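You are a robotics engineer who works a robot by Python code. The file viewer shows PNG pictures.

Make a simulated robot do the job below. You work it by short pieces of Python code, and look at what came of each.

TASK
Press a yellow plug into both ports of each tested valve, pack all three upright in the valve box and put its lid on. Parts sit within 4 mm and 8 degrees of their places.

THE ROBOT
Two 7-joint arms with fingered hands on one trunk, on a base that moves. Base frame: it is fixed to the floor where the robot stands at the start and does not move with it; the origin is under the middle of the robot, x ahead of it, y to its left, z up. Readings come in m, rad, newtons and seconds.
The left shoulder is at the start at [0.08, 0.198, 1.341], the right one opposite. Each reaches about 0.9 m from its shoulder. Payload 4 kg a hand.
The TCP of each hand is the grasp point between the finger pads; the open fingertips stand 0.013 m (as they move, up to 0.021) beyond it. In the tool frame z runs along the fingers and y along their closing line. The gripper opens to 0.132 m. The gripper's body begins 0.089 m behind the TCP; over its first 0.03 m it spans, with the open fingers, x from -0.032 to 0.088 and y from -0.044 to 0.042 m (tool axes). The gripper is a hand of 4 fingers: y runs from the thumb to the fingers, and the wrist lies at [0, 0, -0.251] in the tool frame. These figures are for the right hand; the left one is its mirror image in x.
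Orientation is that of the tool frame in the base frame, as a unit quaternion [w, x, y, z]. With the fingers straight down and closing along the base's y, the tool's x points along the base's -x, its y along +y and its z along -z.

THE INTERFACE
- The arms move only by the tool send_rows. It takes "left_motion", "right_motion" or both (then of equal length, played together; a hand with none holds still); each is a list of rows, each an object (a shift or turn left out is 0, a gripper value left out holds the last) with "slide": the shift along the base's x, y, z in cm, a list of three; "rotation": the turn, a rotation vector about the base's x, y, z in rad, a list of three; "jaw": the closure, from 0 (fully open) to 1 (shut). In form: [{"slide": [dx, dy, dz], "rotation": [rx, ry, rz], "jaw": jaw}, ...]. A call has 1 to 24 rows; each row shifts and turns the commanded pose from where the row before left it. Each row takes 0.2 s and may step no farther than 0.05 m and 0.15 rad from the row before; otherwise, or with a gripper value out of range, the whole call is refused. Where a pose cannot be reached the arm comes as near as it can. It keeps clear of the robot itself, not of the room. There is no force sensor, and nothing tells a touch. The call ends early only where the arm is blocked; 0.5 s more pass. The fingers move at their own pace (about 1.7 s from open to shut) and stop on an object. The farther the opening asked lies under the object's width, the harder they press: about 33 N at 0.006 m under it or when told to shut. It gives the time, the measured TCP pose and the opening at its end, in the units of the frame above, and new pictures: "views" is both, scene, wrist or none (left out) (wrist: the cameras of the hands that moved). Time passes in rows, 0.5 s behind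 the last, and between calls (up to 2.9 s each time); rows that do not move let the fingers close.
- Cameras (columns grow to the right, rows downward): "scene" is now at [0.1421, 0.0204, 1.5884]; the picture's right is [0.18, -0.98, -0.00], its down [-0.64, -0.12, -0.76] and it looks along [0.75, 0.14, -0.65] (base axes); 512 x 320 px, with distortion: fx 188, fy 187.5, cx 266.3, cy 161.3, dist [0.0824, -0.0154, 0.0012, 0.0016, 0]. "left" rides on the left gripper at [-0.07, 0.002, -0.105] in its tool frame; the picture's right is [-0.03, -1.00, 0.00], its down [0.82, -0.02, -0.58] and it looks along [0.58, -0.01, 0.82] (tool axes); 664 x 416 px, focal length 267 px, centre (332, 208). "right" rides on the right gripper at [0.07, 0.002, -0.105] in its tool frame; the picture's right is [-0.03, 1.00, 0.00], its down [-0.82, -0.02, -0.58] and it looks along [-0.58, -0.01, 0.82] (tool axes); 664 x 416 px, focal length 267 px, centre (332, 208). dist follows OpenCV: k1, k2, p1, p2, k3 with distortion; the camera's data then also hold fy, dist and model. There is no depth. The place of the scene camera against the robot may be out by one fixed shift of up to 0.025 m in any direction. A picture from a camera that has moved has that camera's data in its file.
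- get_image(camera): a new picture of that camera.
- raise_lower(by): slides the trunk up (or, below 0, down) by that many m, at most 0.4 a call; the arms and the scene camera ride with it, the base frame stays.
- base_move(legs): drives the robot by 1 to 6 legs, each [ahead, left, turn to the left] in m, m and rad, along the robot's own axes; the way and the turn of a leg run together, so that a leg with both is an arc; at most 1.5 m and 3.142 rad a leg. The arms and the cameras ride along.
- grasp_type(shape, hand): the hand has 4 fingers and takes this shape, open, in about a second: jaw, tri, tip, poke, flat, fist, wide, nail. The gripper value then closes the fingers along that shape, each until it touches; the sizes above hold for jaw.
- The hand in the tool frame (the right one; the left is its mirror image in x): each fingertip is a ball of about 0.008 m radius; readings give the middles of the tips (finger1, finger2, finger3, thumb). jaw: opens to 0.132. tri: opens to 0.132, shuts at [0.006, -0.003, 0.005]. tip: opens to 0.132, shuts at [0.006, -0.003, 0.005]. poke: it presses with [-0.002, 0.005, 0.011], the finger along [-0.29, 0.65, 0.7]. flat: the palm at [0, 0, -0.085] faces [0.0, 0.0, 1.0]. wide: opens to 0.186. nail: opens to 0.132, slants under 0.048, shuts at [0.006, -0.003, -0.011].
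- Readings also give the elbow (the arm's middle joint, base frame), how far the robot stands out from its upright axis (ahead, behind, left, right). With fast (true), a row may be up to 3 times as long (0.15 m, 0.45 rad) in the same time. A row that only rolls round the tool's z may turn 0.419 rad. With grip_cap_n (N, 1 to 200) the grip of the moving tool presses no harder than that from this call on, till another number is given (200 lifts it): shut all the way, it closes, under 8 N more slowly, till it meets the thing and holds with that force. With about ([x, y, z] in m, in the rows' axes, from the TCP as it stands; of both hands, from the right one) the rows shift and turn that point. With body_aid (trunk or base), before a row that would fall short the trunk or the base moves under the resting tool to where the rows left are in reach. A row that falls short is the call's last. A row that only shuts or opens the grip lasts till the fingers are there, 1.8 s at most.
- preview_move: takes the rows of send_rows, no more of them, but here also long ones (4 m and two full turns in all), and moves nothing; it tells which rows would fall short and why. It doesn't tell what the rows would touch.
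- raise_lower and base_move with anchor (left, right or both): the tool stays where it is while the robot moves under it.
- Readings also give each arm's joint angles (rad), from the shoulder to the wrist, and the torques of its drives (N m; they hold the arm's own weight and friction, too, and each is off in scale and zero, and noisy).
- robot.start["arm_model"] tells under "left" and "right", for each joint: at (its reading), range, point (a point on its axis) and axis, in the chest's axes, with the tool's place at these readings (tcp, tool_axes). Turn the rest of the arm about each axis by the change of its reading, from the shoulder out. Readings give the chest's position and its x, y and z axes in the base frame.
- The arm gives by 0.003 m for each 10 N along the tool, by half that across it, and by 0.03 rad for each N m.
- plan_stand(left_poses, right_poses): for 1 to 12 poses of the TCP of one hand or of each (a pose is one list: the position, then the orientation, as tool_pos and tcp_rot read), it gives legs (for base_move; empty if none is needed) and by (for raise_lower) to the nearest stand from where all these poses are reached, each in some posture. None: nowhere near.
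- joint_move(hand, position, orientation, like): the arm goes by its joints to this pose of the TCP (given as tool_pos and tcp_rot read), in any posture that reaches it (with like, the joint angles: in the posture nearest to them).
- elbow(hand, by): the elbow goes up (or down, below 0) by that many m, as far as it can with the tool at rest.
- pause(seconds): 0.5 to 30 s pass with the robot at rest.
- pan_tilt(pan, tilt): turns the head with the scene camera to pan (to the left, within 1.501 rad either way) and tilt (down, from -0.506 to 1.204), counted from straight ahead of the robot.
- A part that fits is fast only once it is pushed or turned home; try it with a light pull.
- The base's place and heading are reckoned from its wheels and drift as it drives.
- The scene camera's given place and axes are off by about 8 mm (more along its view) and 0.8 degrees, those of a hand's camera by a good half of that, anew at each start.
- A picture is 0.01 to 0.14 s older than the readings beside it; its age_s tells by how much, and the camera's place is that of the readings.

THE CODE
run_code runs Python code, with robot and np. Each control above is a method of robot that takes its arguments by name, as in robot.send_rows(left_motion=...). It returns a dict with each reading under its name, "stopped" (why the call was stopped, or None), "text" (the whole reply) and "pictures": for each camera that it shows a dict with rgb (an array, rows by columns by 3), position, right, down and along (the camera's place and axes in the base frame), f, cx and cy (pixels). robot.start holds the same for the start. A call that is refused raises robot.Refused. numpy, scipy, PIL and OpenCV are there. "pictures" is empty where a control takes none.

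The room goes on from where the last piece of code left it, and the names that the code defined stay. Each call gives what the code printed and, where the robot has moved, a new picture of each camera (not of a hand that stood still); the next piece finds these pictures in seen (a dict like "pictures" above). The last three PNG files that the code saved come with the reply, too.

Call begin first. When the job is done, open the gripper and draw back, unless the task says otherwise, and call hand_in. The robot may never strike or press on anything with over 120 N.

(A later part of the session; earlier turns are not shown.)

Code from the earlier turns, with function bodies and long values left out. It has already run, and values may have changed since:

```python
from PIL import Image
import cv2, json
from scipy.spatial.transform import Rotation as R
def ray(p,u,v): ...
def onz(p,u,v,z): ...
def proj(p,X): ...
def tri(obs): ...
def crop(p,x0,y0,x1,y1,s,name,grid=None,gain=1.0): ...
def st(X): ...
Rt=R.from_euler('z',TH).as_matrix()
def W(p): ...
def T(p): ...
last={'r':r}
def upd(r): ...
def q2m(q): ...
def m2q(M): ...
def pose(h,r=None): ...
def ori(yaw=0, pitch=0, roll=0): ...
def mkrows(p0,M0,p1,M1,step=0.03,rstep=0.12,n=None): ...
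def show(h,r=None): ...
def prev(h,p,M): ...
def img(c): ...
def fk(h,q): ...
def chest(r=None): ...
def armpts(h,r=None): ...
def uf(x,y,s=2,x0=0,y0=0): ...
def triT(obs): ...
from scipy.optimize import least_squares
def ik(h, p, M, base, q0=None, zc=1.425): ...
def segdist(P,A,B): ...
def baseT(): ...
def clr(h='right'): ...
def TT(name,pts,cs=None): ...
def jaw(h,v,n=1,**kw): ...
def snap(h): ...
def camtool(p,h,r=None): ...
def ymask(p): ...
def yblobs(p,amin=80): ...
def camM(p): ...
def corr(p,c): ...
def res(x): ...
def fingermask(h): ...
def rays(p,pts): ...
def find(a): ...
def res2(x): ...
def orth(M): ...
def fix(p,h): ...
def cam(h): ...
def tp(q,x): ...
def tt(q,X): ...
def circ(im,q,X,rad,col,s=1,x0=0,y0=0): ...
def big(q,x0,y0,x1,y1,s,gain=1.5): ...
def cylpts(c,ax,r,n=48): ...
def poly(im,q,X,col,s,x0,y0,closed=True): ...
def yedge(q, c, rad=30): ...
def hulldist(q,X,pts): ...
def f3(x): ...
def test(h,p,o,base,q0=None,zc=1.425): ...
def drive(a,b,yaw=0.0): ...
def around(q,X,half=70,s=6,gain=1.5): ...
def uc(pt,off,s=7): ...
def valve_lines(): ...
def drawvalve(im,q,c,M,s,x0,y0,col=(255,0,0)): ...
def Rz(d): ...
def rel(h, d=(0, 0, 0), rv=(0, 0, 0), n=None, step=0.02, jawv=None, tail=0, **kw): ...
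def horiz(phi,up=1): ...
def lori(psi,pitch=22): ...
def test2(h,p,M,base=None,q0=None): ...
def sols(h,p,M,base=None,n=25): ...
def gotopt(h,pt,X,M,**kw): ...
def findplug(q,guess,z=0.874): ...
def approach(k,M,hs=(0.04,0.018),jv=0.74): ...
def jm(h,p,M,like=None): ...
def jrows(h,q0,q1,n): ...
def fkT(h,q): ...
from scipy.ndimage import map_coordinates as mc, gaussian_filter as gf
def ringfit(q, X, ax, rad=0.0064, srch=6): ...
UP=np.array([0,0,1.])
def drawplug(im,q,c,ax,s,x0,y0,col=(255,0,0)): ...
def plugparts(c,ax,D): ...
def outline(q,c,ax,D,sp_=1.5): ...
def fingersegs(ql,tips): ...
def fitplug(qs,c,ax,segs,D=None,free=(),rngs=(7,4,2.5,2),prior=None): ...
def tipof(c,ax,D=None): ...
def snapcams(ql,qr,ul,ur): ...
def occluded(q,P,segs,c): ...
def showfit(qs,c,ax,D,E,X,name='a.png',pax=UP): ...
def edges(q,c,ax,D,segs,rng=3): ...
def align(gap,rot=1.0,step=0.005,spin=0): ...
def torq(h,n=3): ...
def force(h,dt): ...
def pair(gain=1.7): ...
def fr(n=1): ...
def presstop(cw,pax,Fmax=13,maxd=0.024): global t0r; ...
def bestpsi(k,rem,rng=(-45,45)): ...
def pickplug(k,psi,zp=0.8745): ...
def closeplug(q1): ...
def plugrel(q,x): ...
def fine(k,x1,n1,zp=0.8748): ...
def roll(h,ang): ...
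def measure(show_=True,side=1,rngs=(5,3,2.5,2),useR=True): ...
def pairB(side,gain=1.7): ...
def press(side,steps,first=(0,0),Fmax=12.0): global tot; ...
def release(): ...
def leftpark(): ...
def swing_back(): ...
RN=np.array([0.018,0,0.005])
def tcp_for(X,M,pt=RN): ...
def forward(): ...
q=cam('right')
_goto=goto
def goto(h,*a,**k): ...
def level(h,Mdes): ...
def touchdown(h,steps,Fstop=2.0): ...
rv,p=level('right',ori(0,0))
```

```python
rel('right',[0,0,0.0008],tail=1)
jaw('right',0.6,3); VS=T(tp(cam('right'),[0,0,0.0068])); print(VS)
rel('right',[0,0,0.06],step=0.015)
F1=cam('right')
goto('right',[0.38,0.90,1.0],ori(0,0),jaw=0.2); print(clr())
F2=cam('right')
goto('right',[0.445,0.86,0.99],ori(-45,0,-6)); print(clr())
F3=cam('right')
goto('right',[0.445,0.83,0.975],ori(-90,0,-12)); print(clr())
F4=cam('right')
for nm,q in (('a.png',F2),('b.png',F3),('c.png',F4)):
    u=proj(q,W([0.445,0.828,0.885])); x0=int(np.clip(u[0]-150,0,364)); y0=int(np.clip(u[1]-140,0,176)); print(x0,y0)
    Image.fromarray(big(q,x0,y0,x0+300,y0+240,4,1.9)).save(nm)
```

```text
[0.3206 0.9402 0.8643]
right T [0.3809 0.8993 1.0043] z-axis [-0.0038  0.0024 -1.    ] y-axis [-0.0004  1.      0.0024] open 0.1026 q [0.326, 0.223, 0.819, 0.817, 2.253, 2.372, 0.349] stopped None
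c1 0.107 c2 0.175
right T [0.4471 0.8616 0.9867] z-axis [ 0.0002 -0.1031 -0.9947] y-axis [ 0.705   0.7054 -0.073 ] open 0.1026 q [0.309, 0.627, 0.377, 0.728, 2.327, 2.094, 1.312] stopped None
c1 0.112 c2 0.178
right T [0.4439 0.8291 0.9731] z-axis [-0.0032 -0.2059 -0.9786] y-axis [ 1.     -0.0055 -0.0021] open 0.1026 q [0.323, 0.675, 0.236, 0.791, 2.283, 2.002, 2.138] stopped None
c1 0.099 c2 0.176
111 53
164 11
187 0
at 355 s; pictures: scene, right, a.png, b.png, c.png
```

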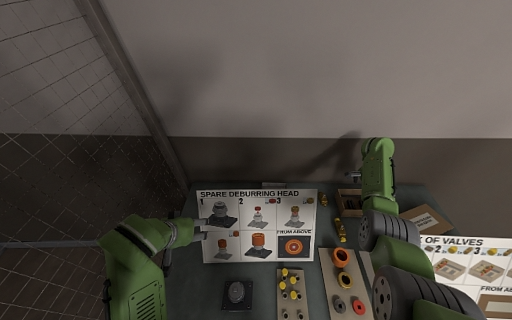

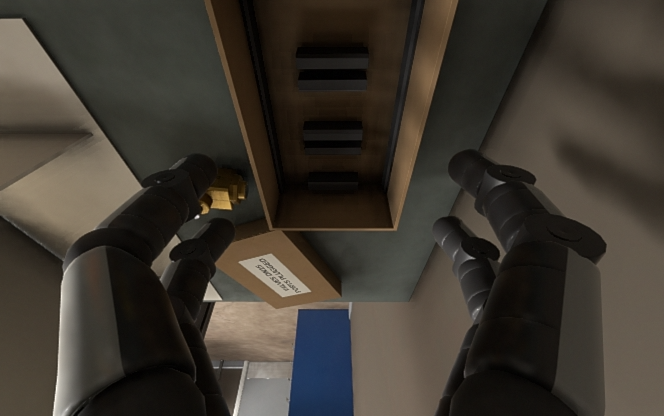

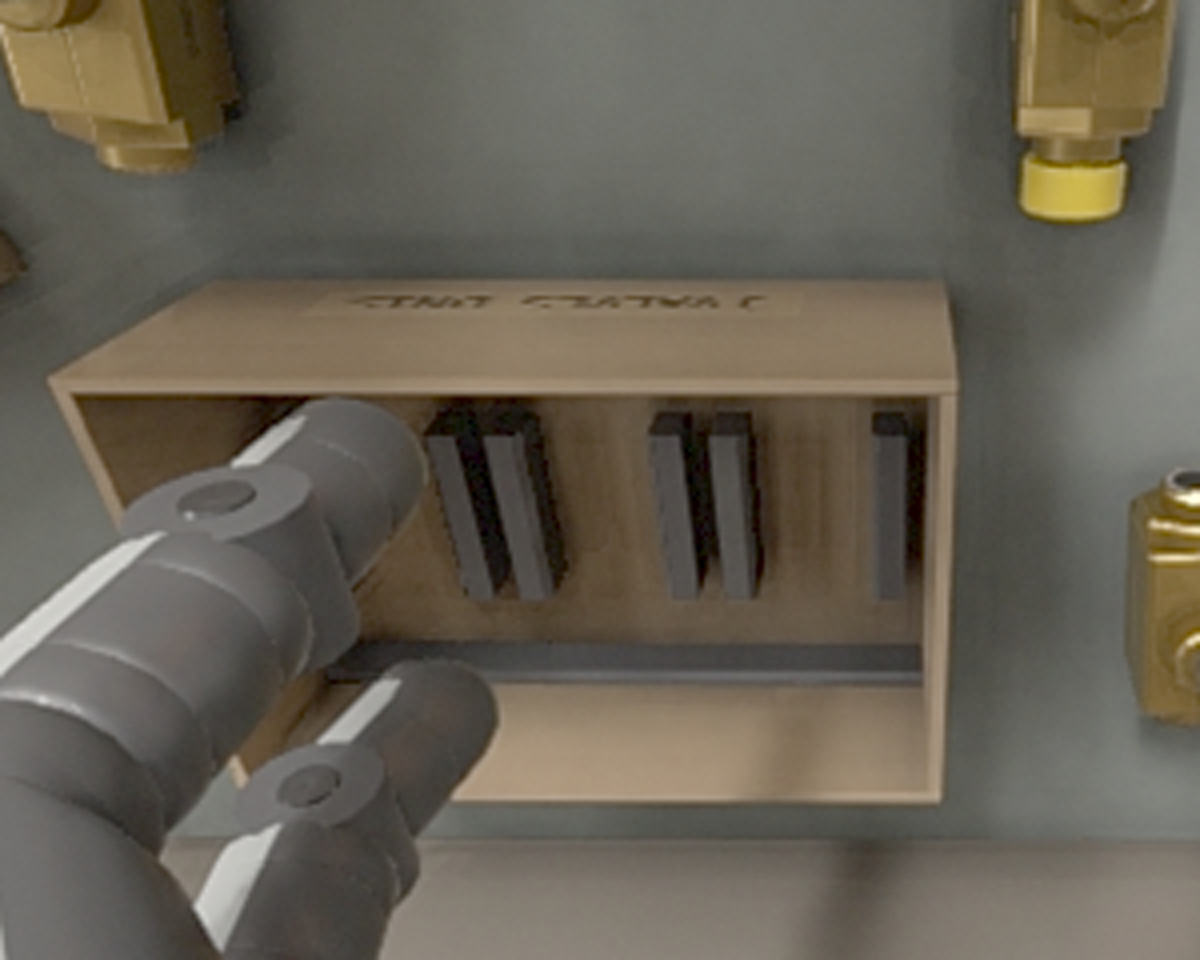

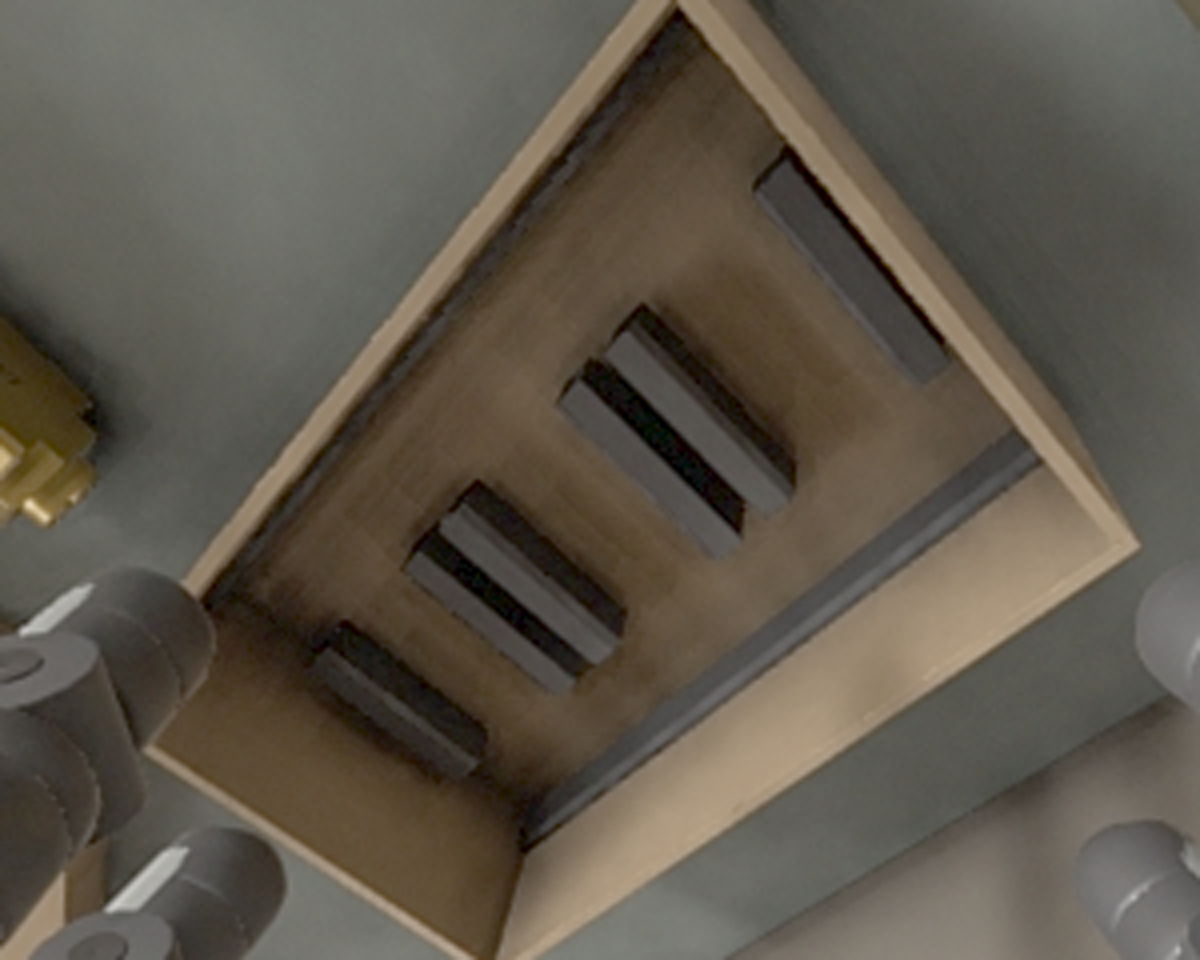

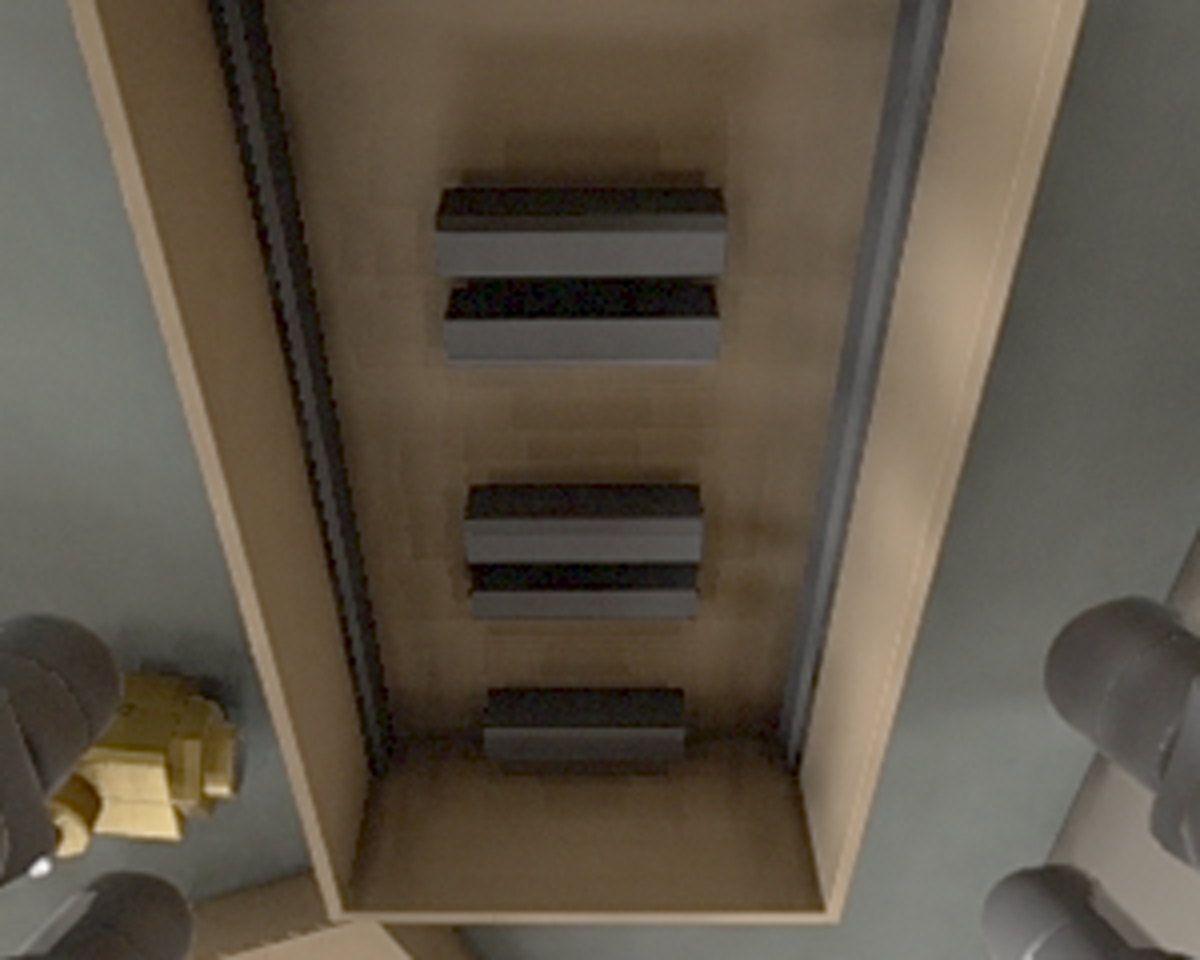

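```python
FF=(F2,F3,F4); fo=[(111,53),(164,11),(187,0)]
BK={}
for n,pp in dict(nr=[(48,378),None,(331,921)],fl=[(941,802),(1139,545),None],
  r2n_p=[(745,433),(630,333),(438,232)],r2n_m=[(712,433),(607,357),(439,276)],r2f_p=[(757,598),(787,500),(724,232)],r2f_m=[(726,598),(762,518),(723,276)],
  r3n_p=[(683,433),(580,380),(445,320)],r3n_m=[(651,433),(558,403),(447,360)],r3f_p=[(699,598),(742,540),(719,320)],r3f_m=[(672,598),(720,560),(718,360)],
  r4n_m=[(485,435),(440,524),(468,562)],r4f_m=[(528,598),(595,667),(700,562)],r5n_m=[(428,435),(405,566),(471,617)],r5f_m=[(472,598),(560,695),(696,617)],
  r1n_m=[(874,435),(755,189),None],r1f_m=[(876,598),(925,385),None]).items():
    X,e=triT([(q,*uc(p,o,4)) for q,p,o in zip(FF,pp,fo) if p]); BK[n]=X; print(n,X,e)
for z in (0.910,0.912,0.914):
    print(z,[T(onz(q,*uc(p,o,4),z))[:2] for q,p,o in [(F2,(957,383),fo[0]),(F2,(48,378),fo[0]),(F2,(941,802),fo[0]),(F3,(1139,545),fo[1]),(F4,(331,921),fo[2]),(F4,(839,921),fo[2]),(F2,(927,397),fo[0])]])
print('strip',[T(onz(F4,*uc(p,fo[2],4),0.853)) for p in [(265,0),(392,740),(900,0),(780,735)]])
```

```text
nr [0.3838 0.7363 0.9127] [0.5 0.5]
fl [0.5    0.9112 0.9118] [0.4 0.4]
r2n_p [0.4187 0.8623 0.8681] [1.2 1.  0.4]
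r2n_m [0.4183 0.8551 0.8681] [0.5 1.  0.5]
r2f_p [0.4652 0.8619 0.8707] [0.8 0.7 0.2]
r2f_m [0.4657 0.8541 0.8687] [0.2 0.1 0.2]
r3n_p [0.4181 0.8478 0.8679] [0.3 0.4 0.2]
r3n_m [0.4178 0.8406 0.8678] [0.4 0.5 0.5]
r3f_p [0.4659 0.847  0.8686] [0.4 0.6 0.4]
r3f_m [0.4664 0.8396 0.8676] [0.6 0.6 0.5]
r4n_m [0.4172 0.8001 0.8686] [0.5 0.8 0.3]
r4f_m [0.4649 0.8002 0.8704] [0.9 0.8 0.1]
r5n_m [0.417  0.7864 0.8692] [0.5 0.7 0.5]
r5f_m [0.4652 0.7853 0.8687] [0.2 0.5 0.3]
r1n_m [0.4187 0.8955 0.8678] [0.7 0.7]
r1f_m [0.4693 0.895  0.8636] [0.8 0.8]
0.91 [array([0.3886, 0.9125]), array([0.3852, 0.7334]), array([0.502 , 0.9109]), array([0.5009, 0.9114]), array([0.3827, 0.7337]), array([0.4971, 0.7319]), array([0.3914, 0.9067])]
0.912 [array([0.3878, 0.9124]), array([0.3844, 0.7351]), array([0.5   , 0.9108]), array([0.4997, 0.9116]), array([0.3835, 0.7362]), array([0.4964, 0.7344]), array([0.3906, 0.9066])]
0.914 [array([0.387 , 0.9123]), array([0.3837, 0.7368]), array([0.4981, 0.9108]), array([0.4985, 0.9117]), array([0.3843, 0.7387]), array([0.4957, 0.7369]), array([0.3898, 0.9066])]
strip [array([0.3936, 0.8906, 0.853 ]), array([0.3898, 0.7371, 0.853 ]), array([0.4918, 0.8883, 0.853 ]), array([0.4901, 0.737 , 0.853 ])]
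at 355 s; pictures: none, as the robot has not moved
```

```python
BOX=dict(c=np.array([0.4418,0.8236]),yaw=-0.95,L=0.1765,W=0.1123,top=0.912)
def boxpt(x,y,z): 
    c=BOX['c']; return np.r_[c,0]+R.from_euler('z',BOX['yaw'],degrees=True).apply([x,y,z])
def box_lines():
    L=[np.array([boxpt(sx*BOX['W']/2,sy*BOX['L']/2,BOX['top']) for sx,sy in [(-1,-1),(1,-1),(1,1),(-1,1),(-1,-1)]])]
    for cy in (-0.055,0,0.055):
        for sg in (-1,1):
            L.append(np.array([boxpt(x,cy+sg*y,0.8685) for x,y in [(-.024,.0166),(.024,.0166),(.024,.024),(-.024,.024),(-.024,.0166)]]))
    return [l@Rt.T for l in L]
def drawbox(im,q,s,x0,y0):
    for l in box_lines(): poly(im,q,l,(0,255,0),s,x0,y0,False)
def valve_lines():
    L=[]
    L.append(np.array([[x,y,0.0168] for x,y in [(-.025,-.012),(.025,-.012),(.025,.012),(-.025,.012),(-.025,-.012)]]))
    for sy in (-1,1): L.append(np.array([[x,sy*0.0138,z] for x,z in [(-.025,.015),(.025,.015),(.025,-.015),(-.025,-.015),(-.025,.015)]]))
    for sx in (-1,1):
        for xx in (0.037,0.0466):
            c=cylpts([sx*xx,0,0],[1,0,0],0.0106,24); L.append(np.vstack([c,c[:1]]))
    c=cylpts([0,0,.0275],[0,0,1],0.009,24); L.append(np.vstack([c,c[:1]]))
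    c=cylpts([0,0,.0375],[0,0,1],0.004,16); L.append(np.vstack([c,c[:1]]))
    return L
Mg=ori(-90,0,-12); VS=np.array([0.3206,0.9402,0.8667])
goto('right',[0.38,0.89,1.0],Mg,jaw=0.72)
gotopt('right',RN,VS+[0,0,0.085],Mg); H1=cam('right')
gotopt('right',RN,VS+[0,0,0.052],Mg); H2=cam('right'); print(clr())
o=[]
for q in (H1,H2):
    im,x0,y0=around(q,W(VS+[0,0,0.02]),100,3.5,1.6); drawvalve(im,q,W(VS),Rz(0),3.5,x0,y0); o.append(im); print(x0,y0)
Image.fromarray(np.hstack(o)).save('a.png')
```

```text
right T [0.38   0.8885 1.0013] z-axis [-0.0004 -0.2084 -0.978 ] y-axis [ 1.      0.0072 -0.002 ] open 0.0413 q [0.25, 0.26, 0.572, 1.108, 2.019, 2.4, 1.901] stopped None
right T [0.3198 0.9272 0.9564] z-axis [ 0.0054 -0.206  -0.9785] y-axis [ 1.     -0.0003  0.0056] open 0.0378 q [0.201, -0.01, 0.595, 1.318, 2.059, 2.346, 2.005] stopped None
right T [0.3218 0.9219 0.9283] z-axis [-0.0028 -0.206  -0.9785] y-axis [ 1.     -0.0012 -0.0026] open 0.0378 q [0.206, 0.03, 0.504, 1.293, 2.136, 2.232, 2.087] stopped None
c1 0.110 c2 0.115
234 6
233 29
at 359 s; pictures: scene, right, a.png
```

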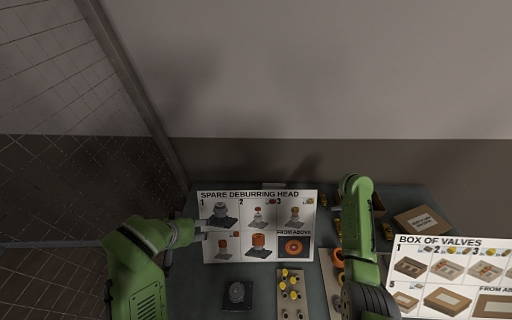

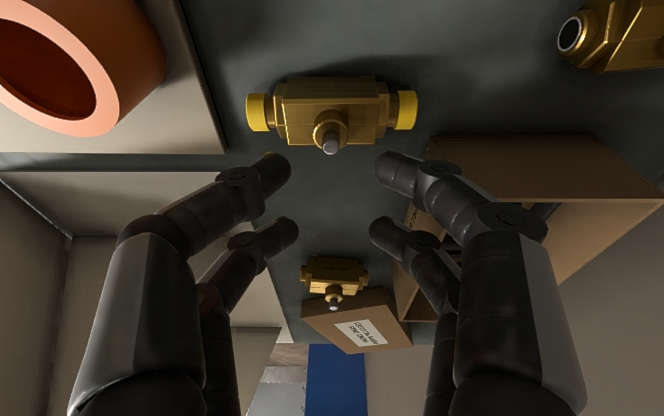

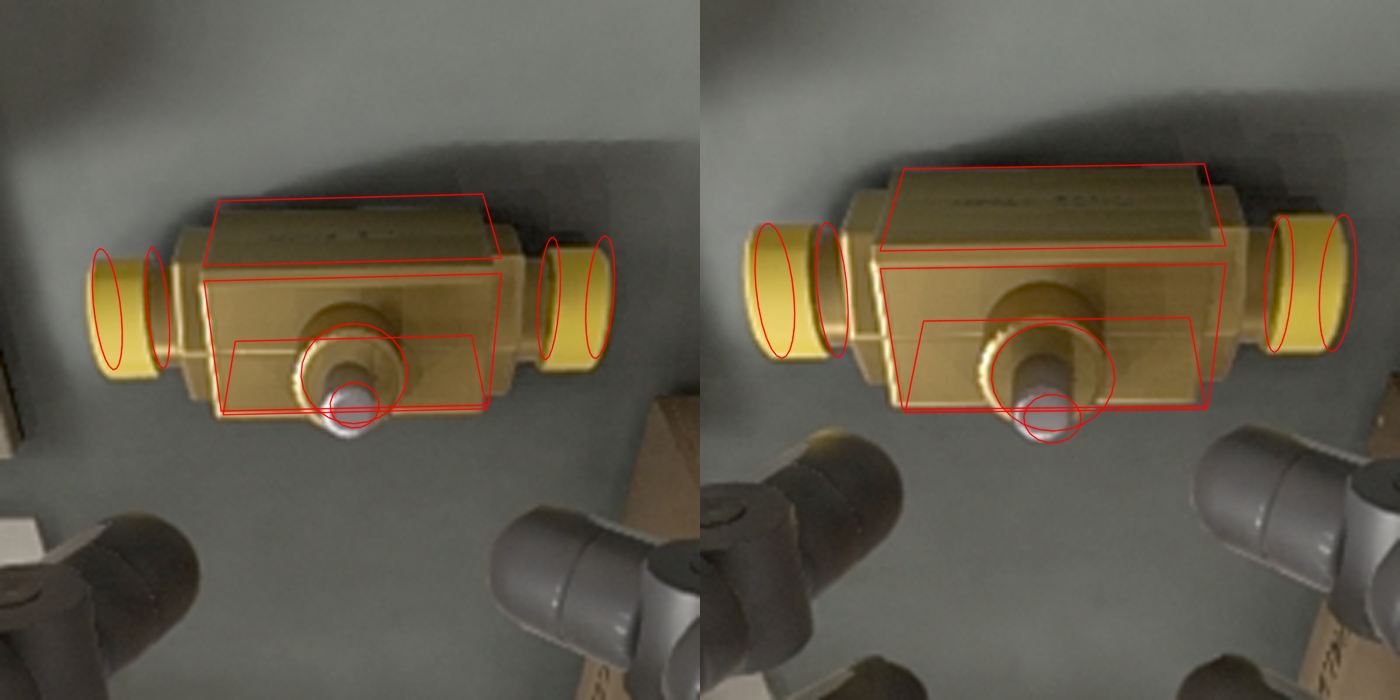

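```python
def headhull(c,ax):
    return np.vstack([cylpts(c+ax*0.0048,ax,0.0100,32),cylpts(c+ax*0.0042,ax,0.0106,32),cylpts(c-ax*0.0048,ax,0.0106,32)])
def hull_outline(q,X,sp_=1.5):
    u=proj(q,X); hh=u[cv2.convexHull(u.astype(np.float32),returnPoints=False)[:,0]]; hh=np.vstack([hh,hh[:1]])
    L=np.r_[0,np.cumsum(np.linalg.norm(np.diff(hh,axis=0),axis=1))]; s=np.arange(0,L[-1],sp_)
    f=lambda s:np.c_[np.interp(s%L[-1],L,hh[:,0]),np.interp(s%L[-1],L,hh[:,1])]
    P=f(s); t=f(s+0.7)-f(s-0.7); n=np.c_[t[:,1],-t[:,0]]; n/=np.linalg.norm(n,axis=1)[:,None]
    return P,n*np.sign(((P-hh.mean(0))*n).sum(1))[:,None]
def yedges(q,P,n,rng):
    rgb=q['rgb'].astype(float); y=gf(1.8*rgb[...,1]-0.8*rgb[...,0]-rgb[...,2],0.4); ts=np.arange(-rng-0.8,rng+0.81,0.1); pts=[]
    for p,nn in zip(P,n):
        Q=p+np.outer(ts,nn); v=mc(y,[Q[:,1],Q[:,0]],order=1); dv=v[:-16]-v[16:]; k=np.argmax(dv)
        if 0<k<len(dv)-1 and dv[k]>9 and v[k]>20:
            w=np.clip(dv-0.6*dv[k],0,None)*(np.abs(np.arange(len(dv))-k)<14); pts.append(p+nn*(w@ts[8:-8])/w.sum())
    return np.array(pts).reshape(-1,2)
def fitvalve(q,c,yaw,freez=False,rngs=(8,4,2.5,2)):
    x=np.r_[c,np.radians(yaw)*0.04,0.0418]; x0=x.copy()
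    def heads(x):
        u=Rz(np.degrees(x[3]/0.04))[:,0]; cw=W(x[:3]); return [headhull(cw+sg*x[4]*u,sg*u) for sg in (-1,1)]
    for rng in rngs:
        E=[yedges(q,*hull_outline(q,X),rng) for X in heads(x)]
        f=lambda x:np.concatenate([hulldist(q,X,e) for X,e in zip(heads(x),E) if len(e)]+[[(x[2]-x0[2])*(50 if freez else 1e5),(x[4]-x0[4])*(1e5 if freez else 50)]])
        s=least_squares(f,x,loss='soft_l1',f_scale=0.4,x_scale=0.001,max_nfev=30); x=s.x
    return x[:3],np.degrees(x[3]/0.04),x[4],np.median(np.abs(s.fun))
for q in (H1,H2): print(fitvalve(q,VS,0))
c,yw,_,_=fitvalve(H2,VS,0); n=T(tp(H2,RN)); print(n)
rv,_=level('right',ori(-90+yw,0,-12))
rel('right',np.r_[c[:2],0.900]-n,rv,step=0.006,tail=1)
H3=cam('right'); c,yw,hl,e=fitvalve(H3,c,yw); n=T(tp(H3,RN)); print(c,yw,hl,e,n)
im,x0,y0=around(H3,W(VS+[0,0,0.02]),120,4,1.6); drawvalve(im,H3,W(c),Rz(yw),4,x0,y0); Image.fromarray(im).save('a.png')
```

```text
(array([0.3196, 0.9382, 0.8667]), np.float64(-0.16804478612738388), np.float64(0.04240907132809109), np.float64(0.19608375462770766))
(array([0.3189, 0.9401, 0.8667]), np.float64(0.19220450449204332), np.float64(0.04201622940621052), np.float64(0.21607285000948195))
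[0.3198 0.9386 0.919 ]
[0.3207 0.9404 0.8667] -0.048024971312319274 0.04211938886010594 0.23029368292299068 [0.3194 0.941  0.903 ]
at 360 s; pictures: scene, right, a.png
```

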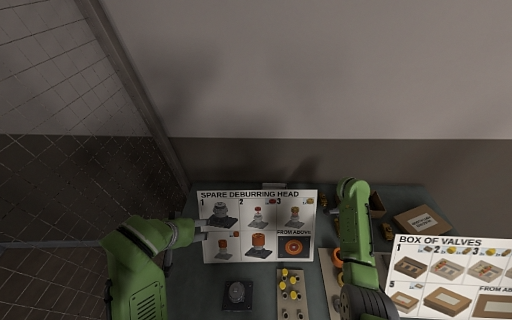

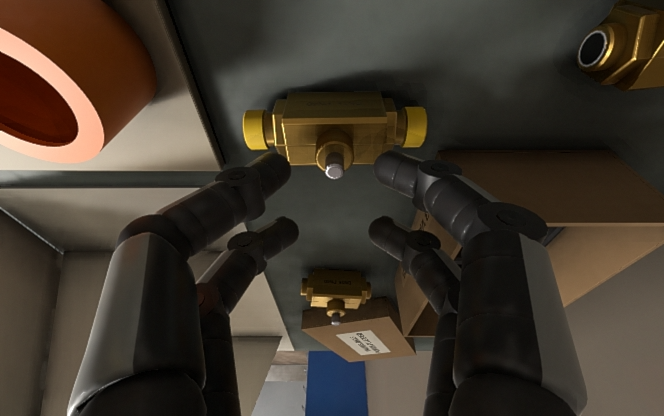

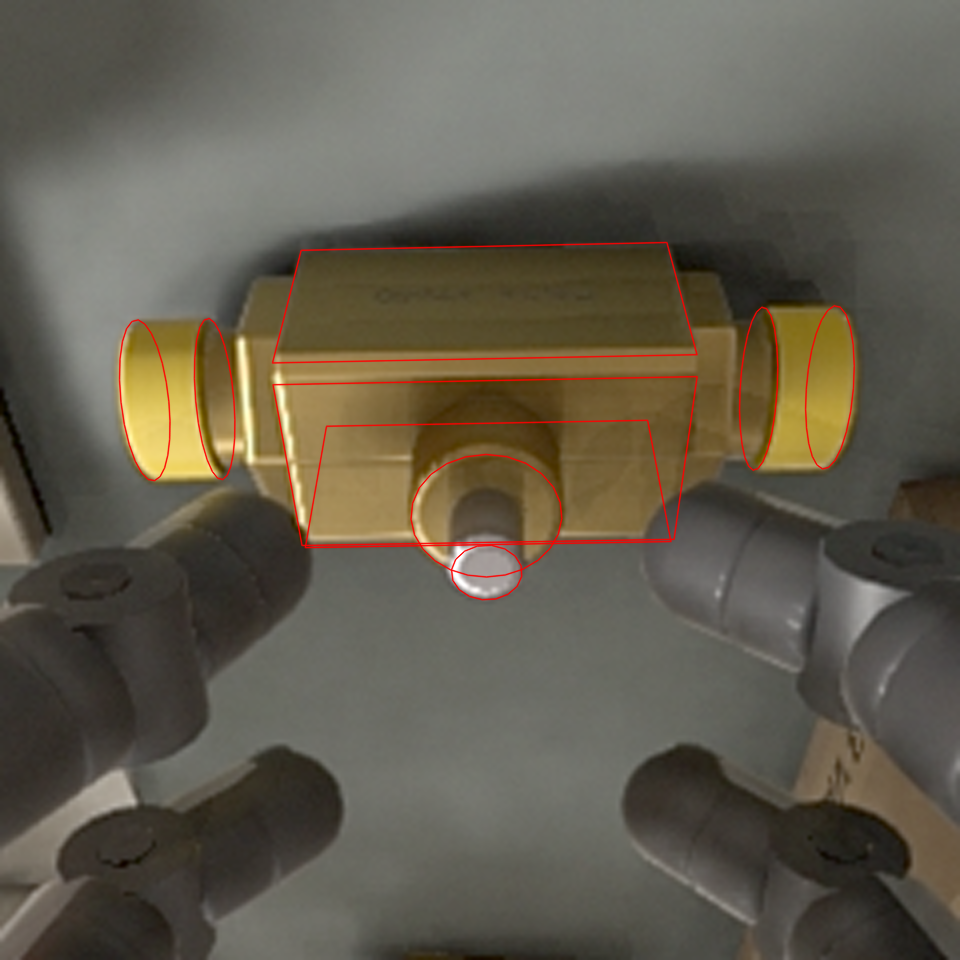

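```python
jaw('right',0.79,2)
rel('right',[0.001,-0.0005,-0.006],step=0.003,tail=1)
touchdown('right',[0.002,0.0015,0.0015,0.001,0.001,0.001],1.2)
H4=cam('right'); print(fitvalve(H4,c,yw),T(tp(H4,RN)),last['r']['right_fingertips'])
Image.fromarray(big(H4,210,70,450,250,4,1.7)).save('a.png')
```

```text
0.002 [ 0.8 -1.2 -0.8] [0.3178 0.9207 0.9034]
0.0035 [-1.6  1.2  1.3] [0.3183 0.9225 0.9033]
(array([0.3192, 0.9396, 0.8667]), np.float64(0.016102107515271653), np.float64(0.042603753447358575), np.float64(0.20028533735506926)) [0.3184 0.939  0.8946] [[0.018, 0.0208, 0.0045], [-0.0181, 0.0204, 0.0057], [-0.0174, -0.0224, 0.0051], [0.0182, -0.022, 0.0048]]
at 364 s; pictures: scene, right, a.png
```

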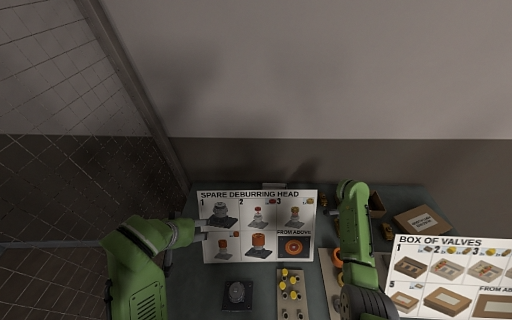

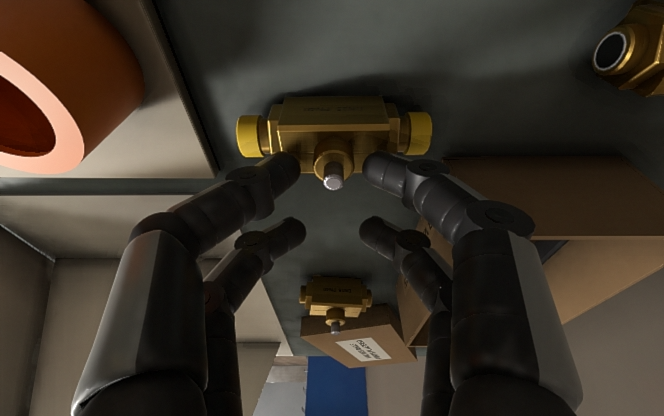

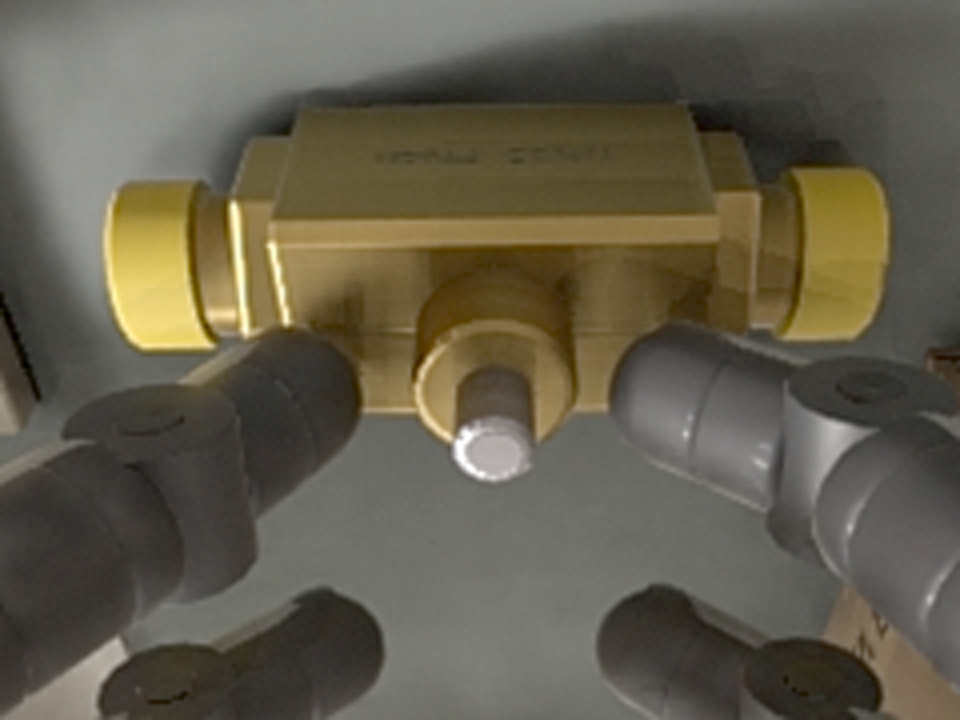

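```python
def fz(h,dt):
    c,C=chest(); p,M,pts,axs=fk(h,last['r'][h+'_joint angles'])
    J=np.array([np.cross(axs[i],p-pts[i]) for i in range(7)])@(C.T@UP)
    return float(-(J@dt)/(J@J))
def touchdown(h,steps,Fstop=2.0,pt=(0,0,0)):
    t0=torq(h,3); tot=0
    for d in steps:
        rel(h,[0,0,-d],step=0.002,tail=1); tot+=d
        dt=torq(h,2)-t0; f=fz(h,dt); print(round(tot,4),round(f,2),force(h,dt).round(1),T(tp(cam(h),pt)))
        if f>Fstop: return True
    return False
touchdown('right',[0.0013,0.0012,0.001,0.001],1.0,RN)
```

```text
0.0013 0.47 [ 0.1 -0.1  0.4] [0.318  0.9393 0.8929]
0.0025 2.98 [-1.8  0.5  4.8] [0.3182 0.9393 0.8928]
at 369 s; pictures: scene
```

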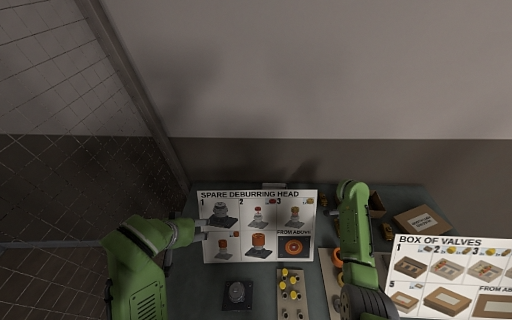

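```python
rel('right',[0,0,0.0005],tail=1)
jaw('right',1.0,5,grip_cap_n=20); print(last['r']['right_fingertips'])
H5=cam('right'); t0=torq('right',2)
rel('right',[0,0,0.009],step=0.003,tail=2); print('Fz',fz('right',torq('right',3)-t0)); print(last['r']['right_fingertips'])
H6=cam('right')
for q,zz in ((H5,0),(H6,0.008)):
    c_,y_,_,e=fitvalve(q,c+[0,0,zz],yw,freez=True); print(c_,y_,e,tt(q,W(c_)))
Image.fromarray(np.vstack([big(q,210,80,450,210,4,1.7) for q in (H5,H6)])).save('a.png')
```

```text
[[0.0188, 0.0182, 0.0045], [-0.0181, 0.006, 0.0064], [-0.0177, -0.0091, 0.0046], [0.0172, -0.017, 0.0053]]
Fz -4.741617830876602
[[0.0179, 0.0141, 0.0052], [-0.0182, 0.0034, 0.0052], [-0.0177, -0.0072, 0.004], [0.0185, -0.014, 0.0054]]
[0.3189 0.9413 0.8682] -0.1539840385613977 0.28703788200147073 [0.0253 0.0009 0.0283]
[0.3202 0.9412 0.877 ] -0.12869068979901857 0.3495304311063876 [0.0259 0.0004 0.0284]
at 375 s; pictures: scene, right, a.png
```

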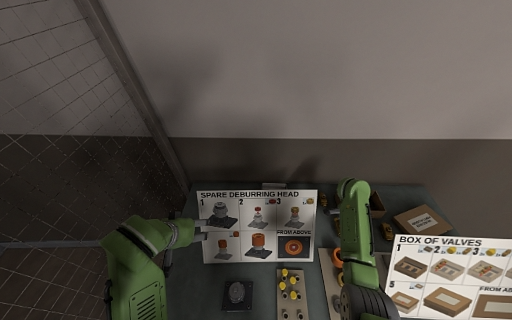

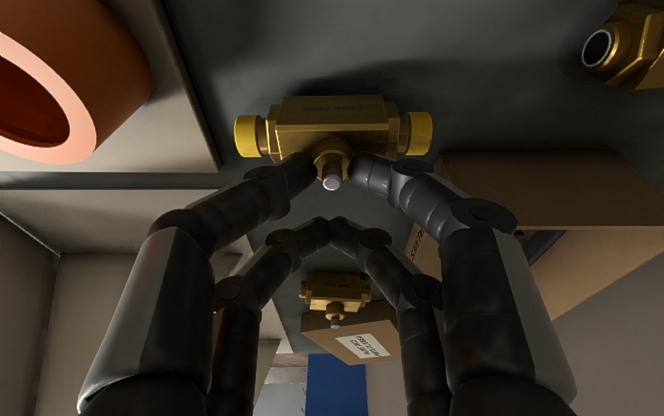

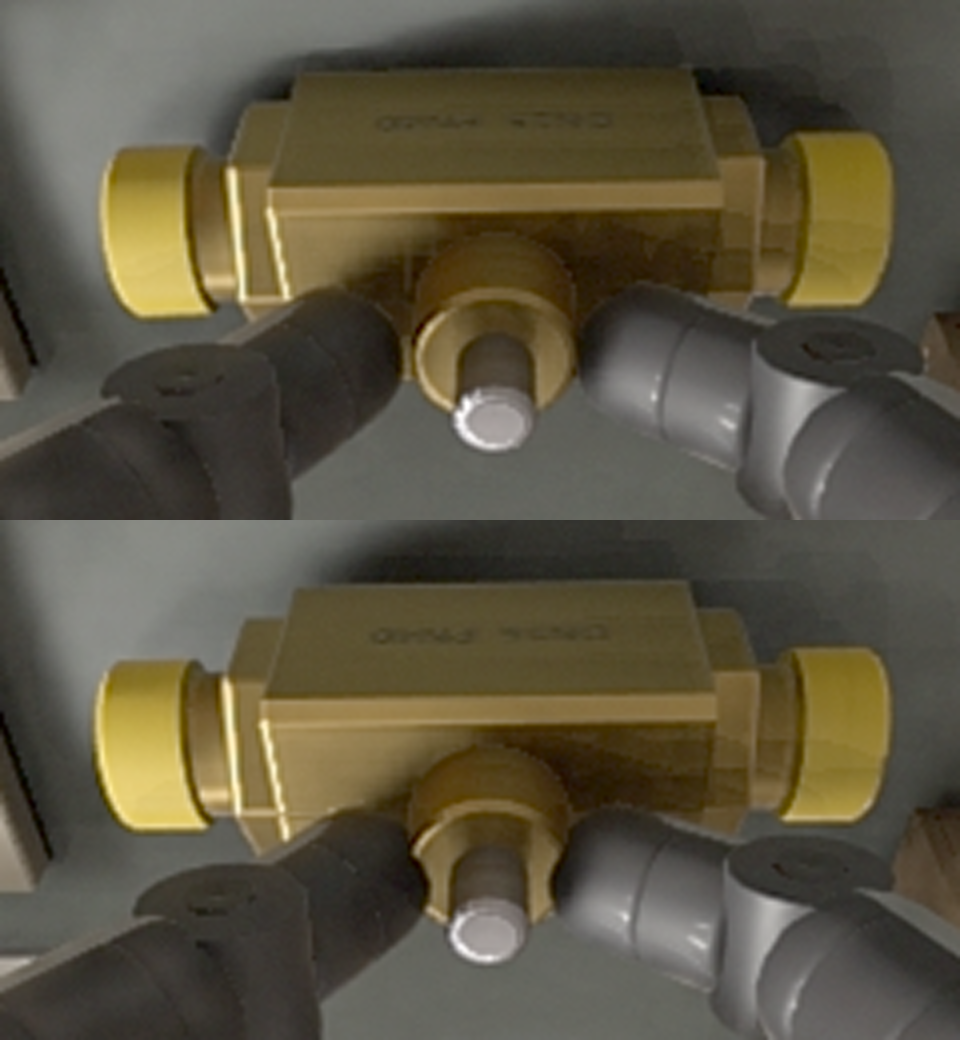

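```python
c5,y5,_,_=fitvalve(H5,c,yw); VT=tt(H5,W(c5))+[0.0006,-0.0005,0]; print(VT)
VM=H5['M'].T@Rz(y5)
def valve_in_hand(q):
    cg=T(tp(q,VT)); u=T(q['M']@VM[:,0]); yg=np.degrees(np.arctan2(u[1],u[0]))
    c_,y_,hl,e=fitvalve(q,cg,yg,rngs=(4,2.5,2)); print('valve',c_,'yaw',round(y_,2),'shift mm',(c_-cg)*1000,round(y_-yg,2),'half',round(hl,4),round(e,2)); return c_,y_
def boxview(q,c_,y_,name='a.png',s=2.4):
    im=big(q,110,0,560,330,s,1.9); drawbox(im,q,s,110,0); drawvalve(im,q,W(c_),Rz(y_),s,110,0); Image.fromarray(im).save(name)
rel('right',[0,0,0.07],step=0.012)
Mb=ori(-90+BOX['yaw']-y5+0.1,0,-12)
tgtV=boxpt(0,0.055,0.8697)
gotopt('right',VT,tgtV+[0,0,0.075],Mb,step=0.015); print(clr())
q=cam('right'); c_,y_=valve_in_hand(q); boxview(q,c_,y_)
```

```text
[0.0252 0.0004 0.03  ]
right T [0.4421 0.8548 0.9765] z-axis [ 0.0004 -0.2089 -0.9779] y-axis [ 1.     -0.0028  0.001 ] open 0.008 q [0.278, 0.611, 0.272, 0.855, 2.243, 2.059, 2.143] stopped None
c1 0.107 c2 0.161
valve [0.4416 0.8732 0.9436] yaw -0.28 shift mm [ 0.1272  0.6559 -0.0002] -0.21 half 0.0422 0.22
at 380 s; pictures: scene, right, a.png
```

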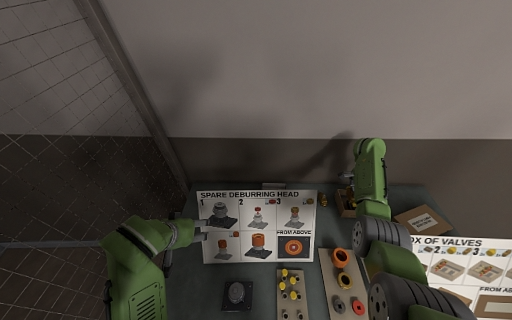

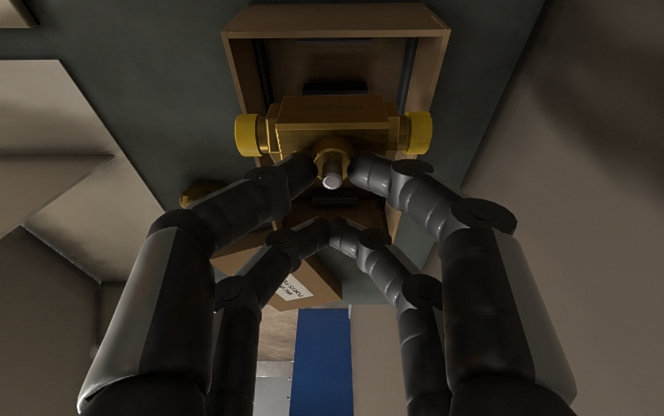

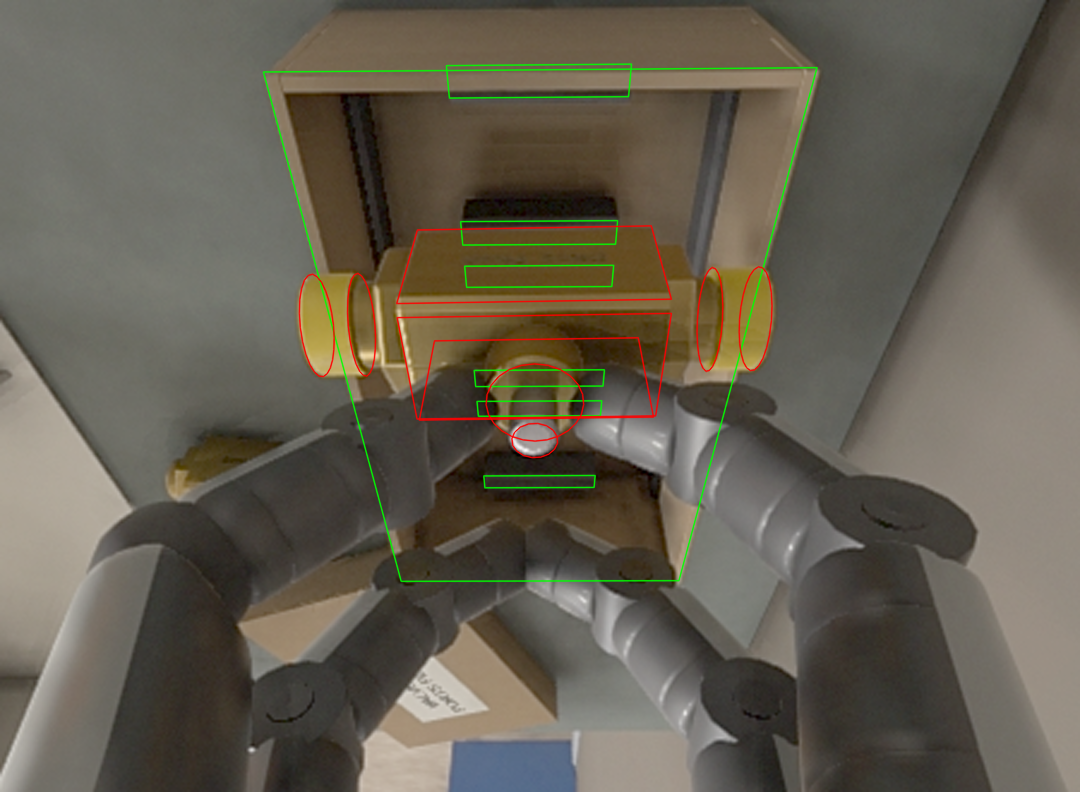

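```python
def place_step(z,c_,y_,gain=1.0):
    d=(tgtV-c_)*gain; d[2]=z-c_[2]; dy=np.radians(BOX['yaw']-y_)*gain
    q=cam('right'); arm=T(q['tcp'])-c_; d=d+np.cross([0,0,dy],arm)
    if np.linalg.norm(d[:2])>0.003: rel('right',d*[1,1,0],[0,0,dy],tail=1); rel('right',d*[0,0,1],step=0.006,tail=1)
    else: rel('right',d,[0,0,dy],step=0.006,tail=1)
    q=cam('right'); c_,y_=valve_in_hand(q); print('  to target mm',(tgtV-c_)*1000,clr()); return q,c_,y_
q,c_,y_=place_step(0.932,c_,y_)
q,c_,y_=place_step(0.905,c_,y_,0.7)
q,c_,y_=place_step(0.890,c_,y_,0.7); boxview(q,c_,y_)
```

```text
valve [0.4411 0.8817 0.934 ] yaw -1.25 shift mm [ 0.1436  0.7445 -0.0002] -0.13 half 0.0421 0.24
  to target mm [  1.6332  -3.1161 -64.31  ] c1 0.108 c2 0.152
valve [0.4449 0.8805 0.9044] yaw -0.99 shift mm [ 0.0278  0.8344 -0.0001] -0.04 half 0.0422 0.15
  to target mm [ -2.1653  -1.9129 -34.7018] c1 0.102 c2 0.144
valve [0.4423 0.878  0.8902] yaw -1.19 shift mm [ 0.1813  0.754  -0.0001] -0.07 half 0.042 0.09
  to target mm [  0.3768   0.6227 -20.4977] c1 0.098 c2 0.143
at 383 s; pictures: scene, right, a.png
```

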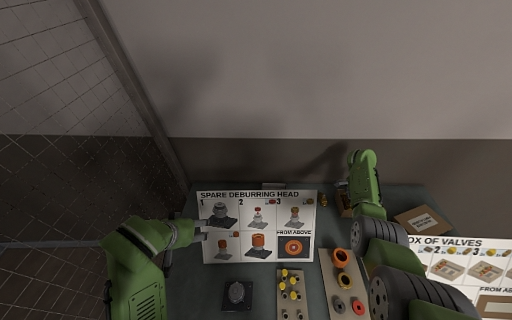

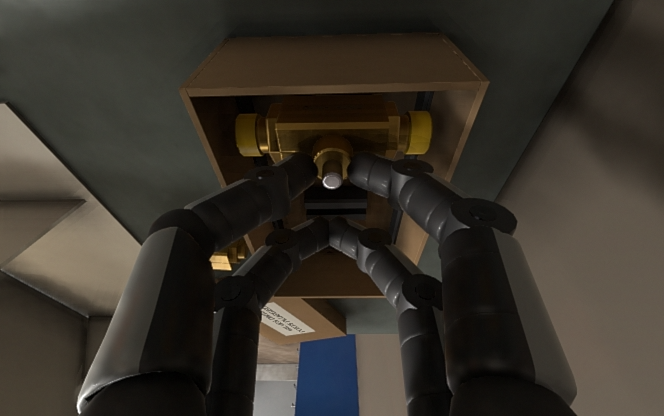

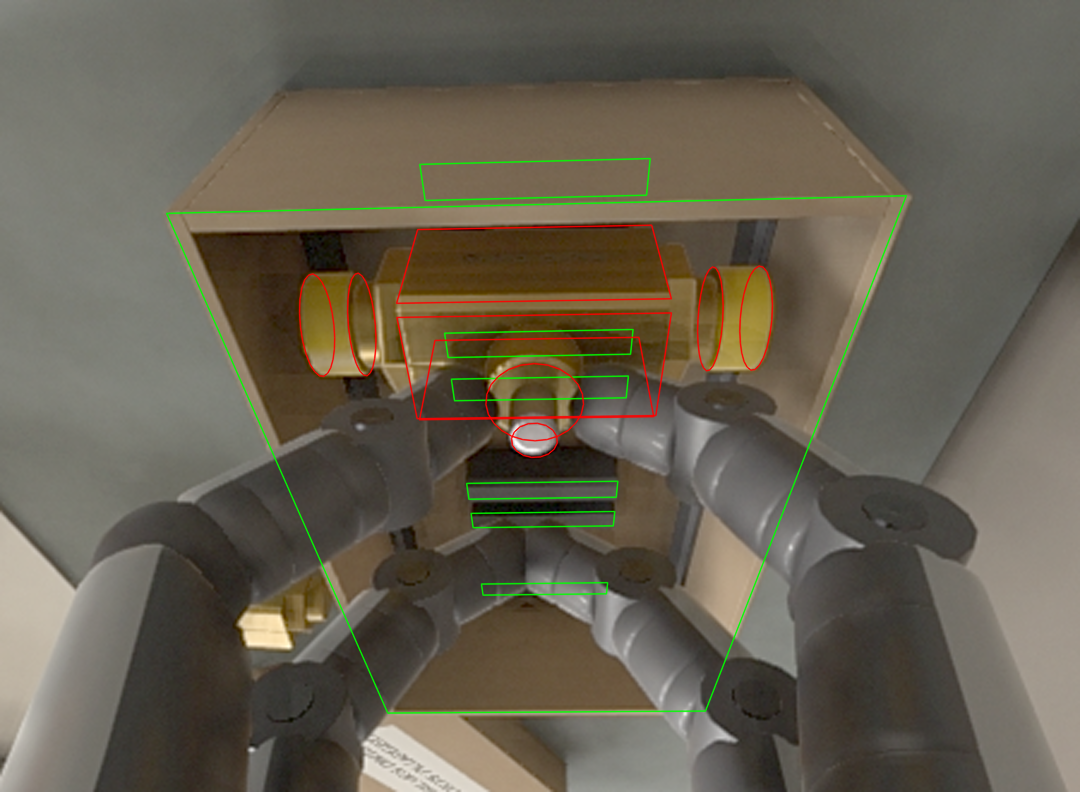

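```python
ok=touchdown('right',[0.004,0.004,0.004,0.003,0.002,0.002,0.0015,0.0015,0.0015,0.0015],3.0,VT)
q=cam('right'); c_,y_=valve_in_hand(q); print('  to target mm',(tgtV-c_)*1000); boxview(q,c_,y_)
```

```text
0.004 -0.06 [-0.2  0.1  0.1] [0.4417 0.8788 0.8858]
0.008 0.05 [ 0.3  0.1 -0.1] [0.4415 0.8772 0.8799]
0.012 0.01 [-0.1 -0.   0.1] [0.4436 0.8789 0.8778]
0.015 0.01 [-0.1  0.   0.1] [0.4431 0.8775 0.8747]
0.017 0.12 [-0.2  0.1  0.3] [0.4426 0.8785 0.8729]
0.019 0.52 [0.1 0.  0.4] [0.4416 0.8783 0.8712]
0.0205 3.38 [-0.  -0.9  3.2] [0.442  0.8785 0.8708]
valve [0.4428 0.8795 0.8708] yaw -0.79 shift mm [0.8283 1.0154 0.    ] 0.29 half 0.0414 0.1
  to target mm [-0.0975 -0.9493 -1.0555]
at 397 s; pictures: scene, right, a.png
```

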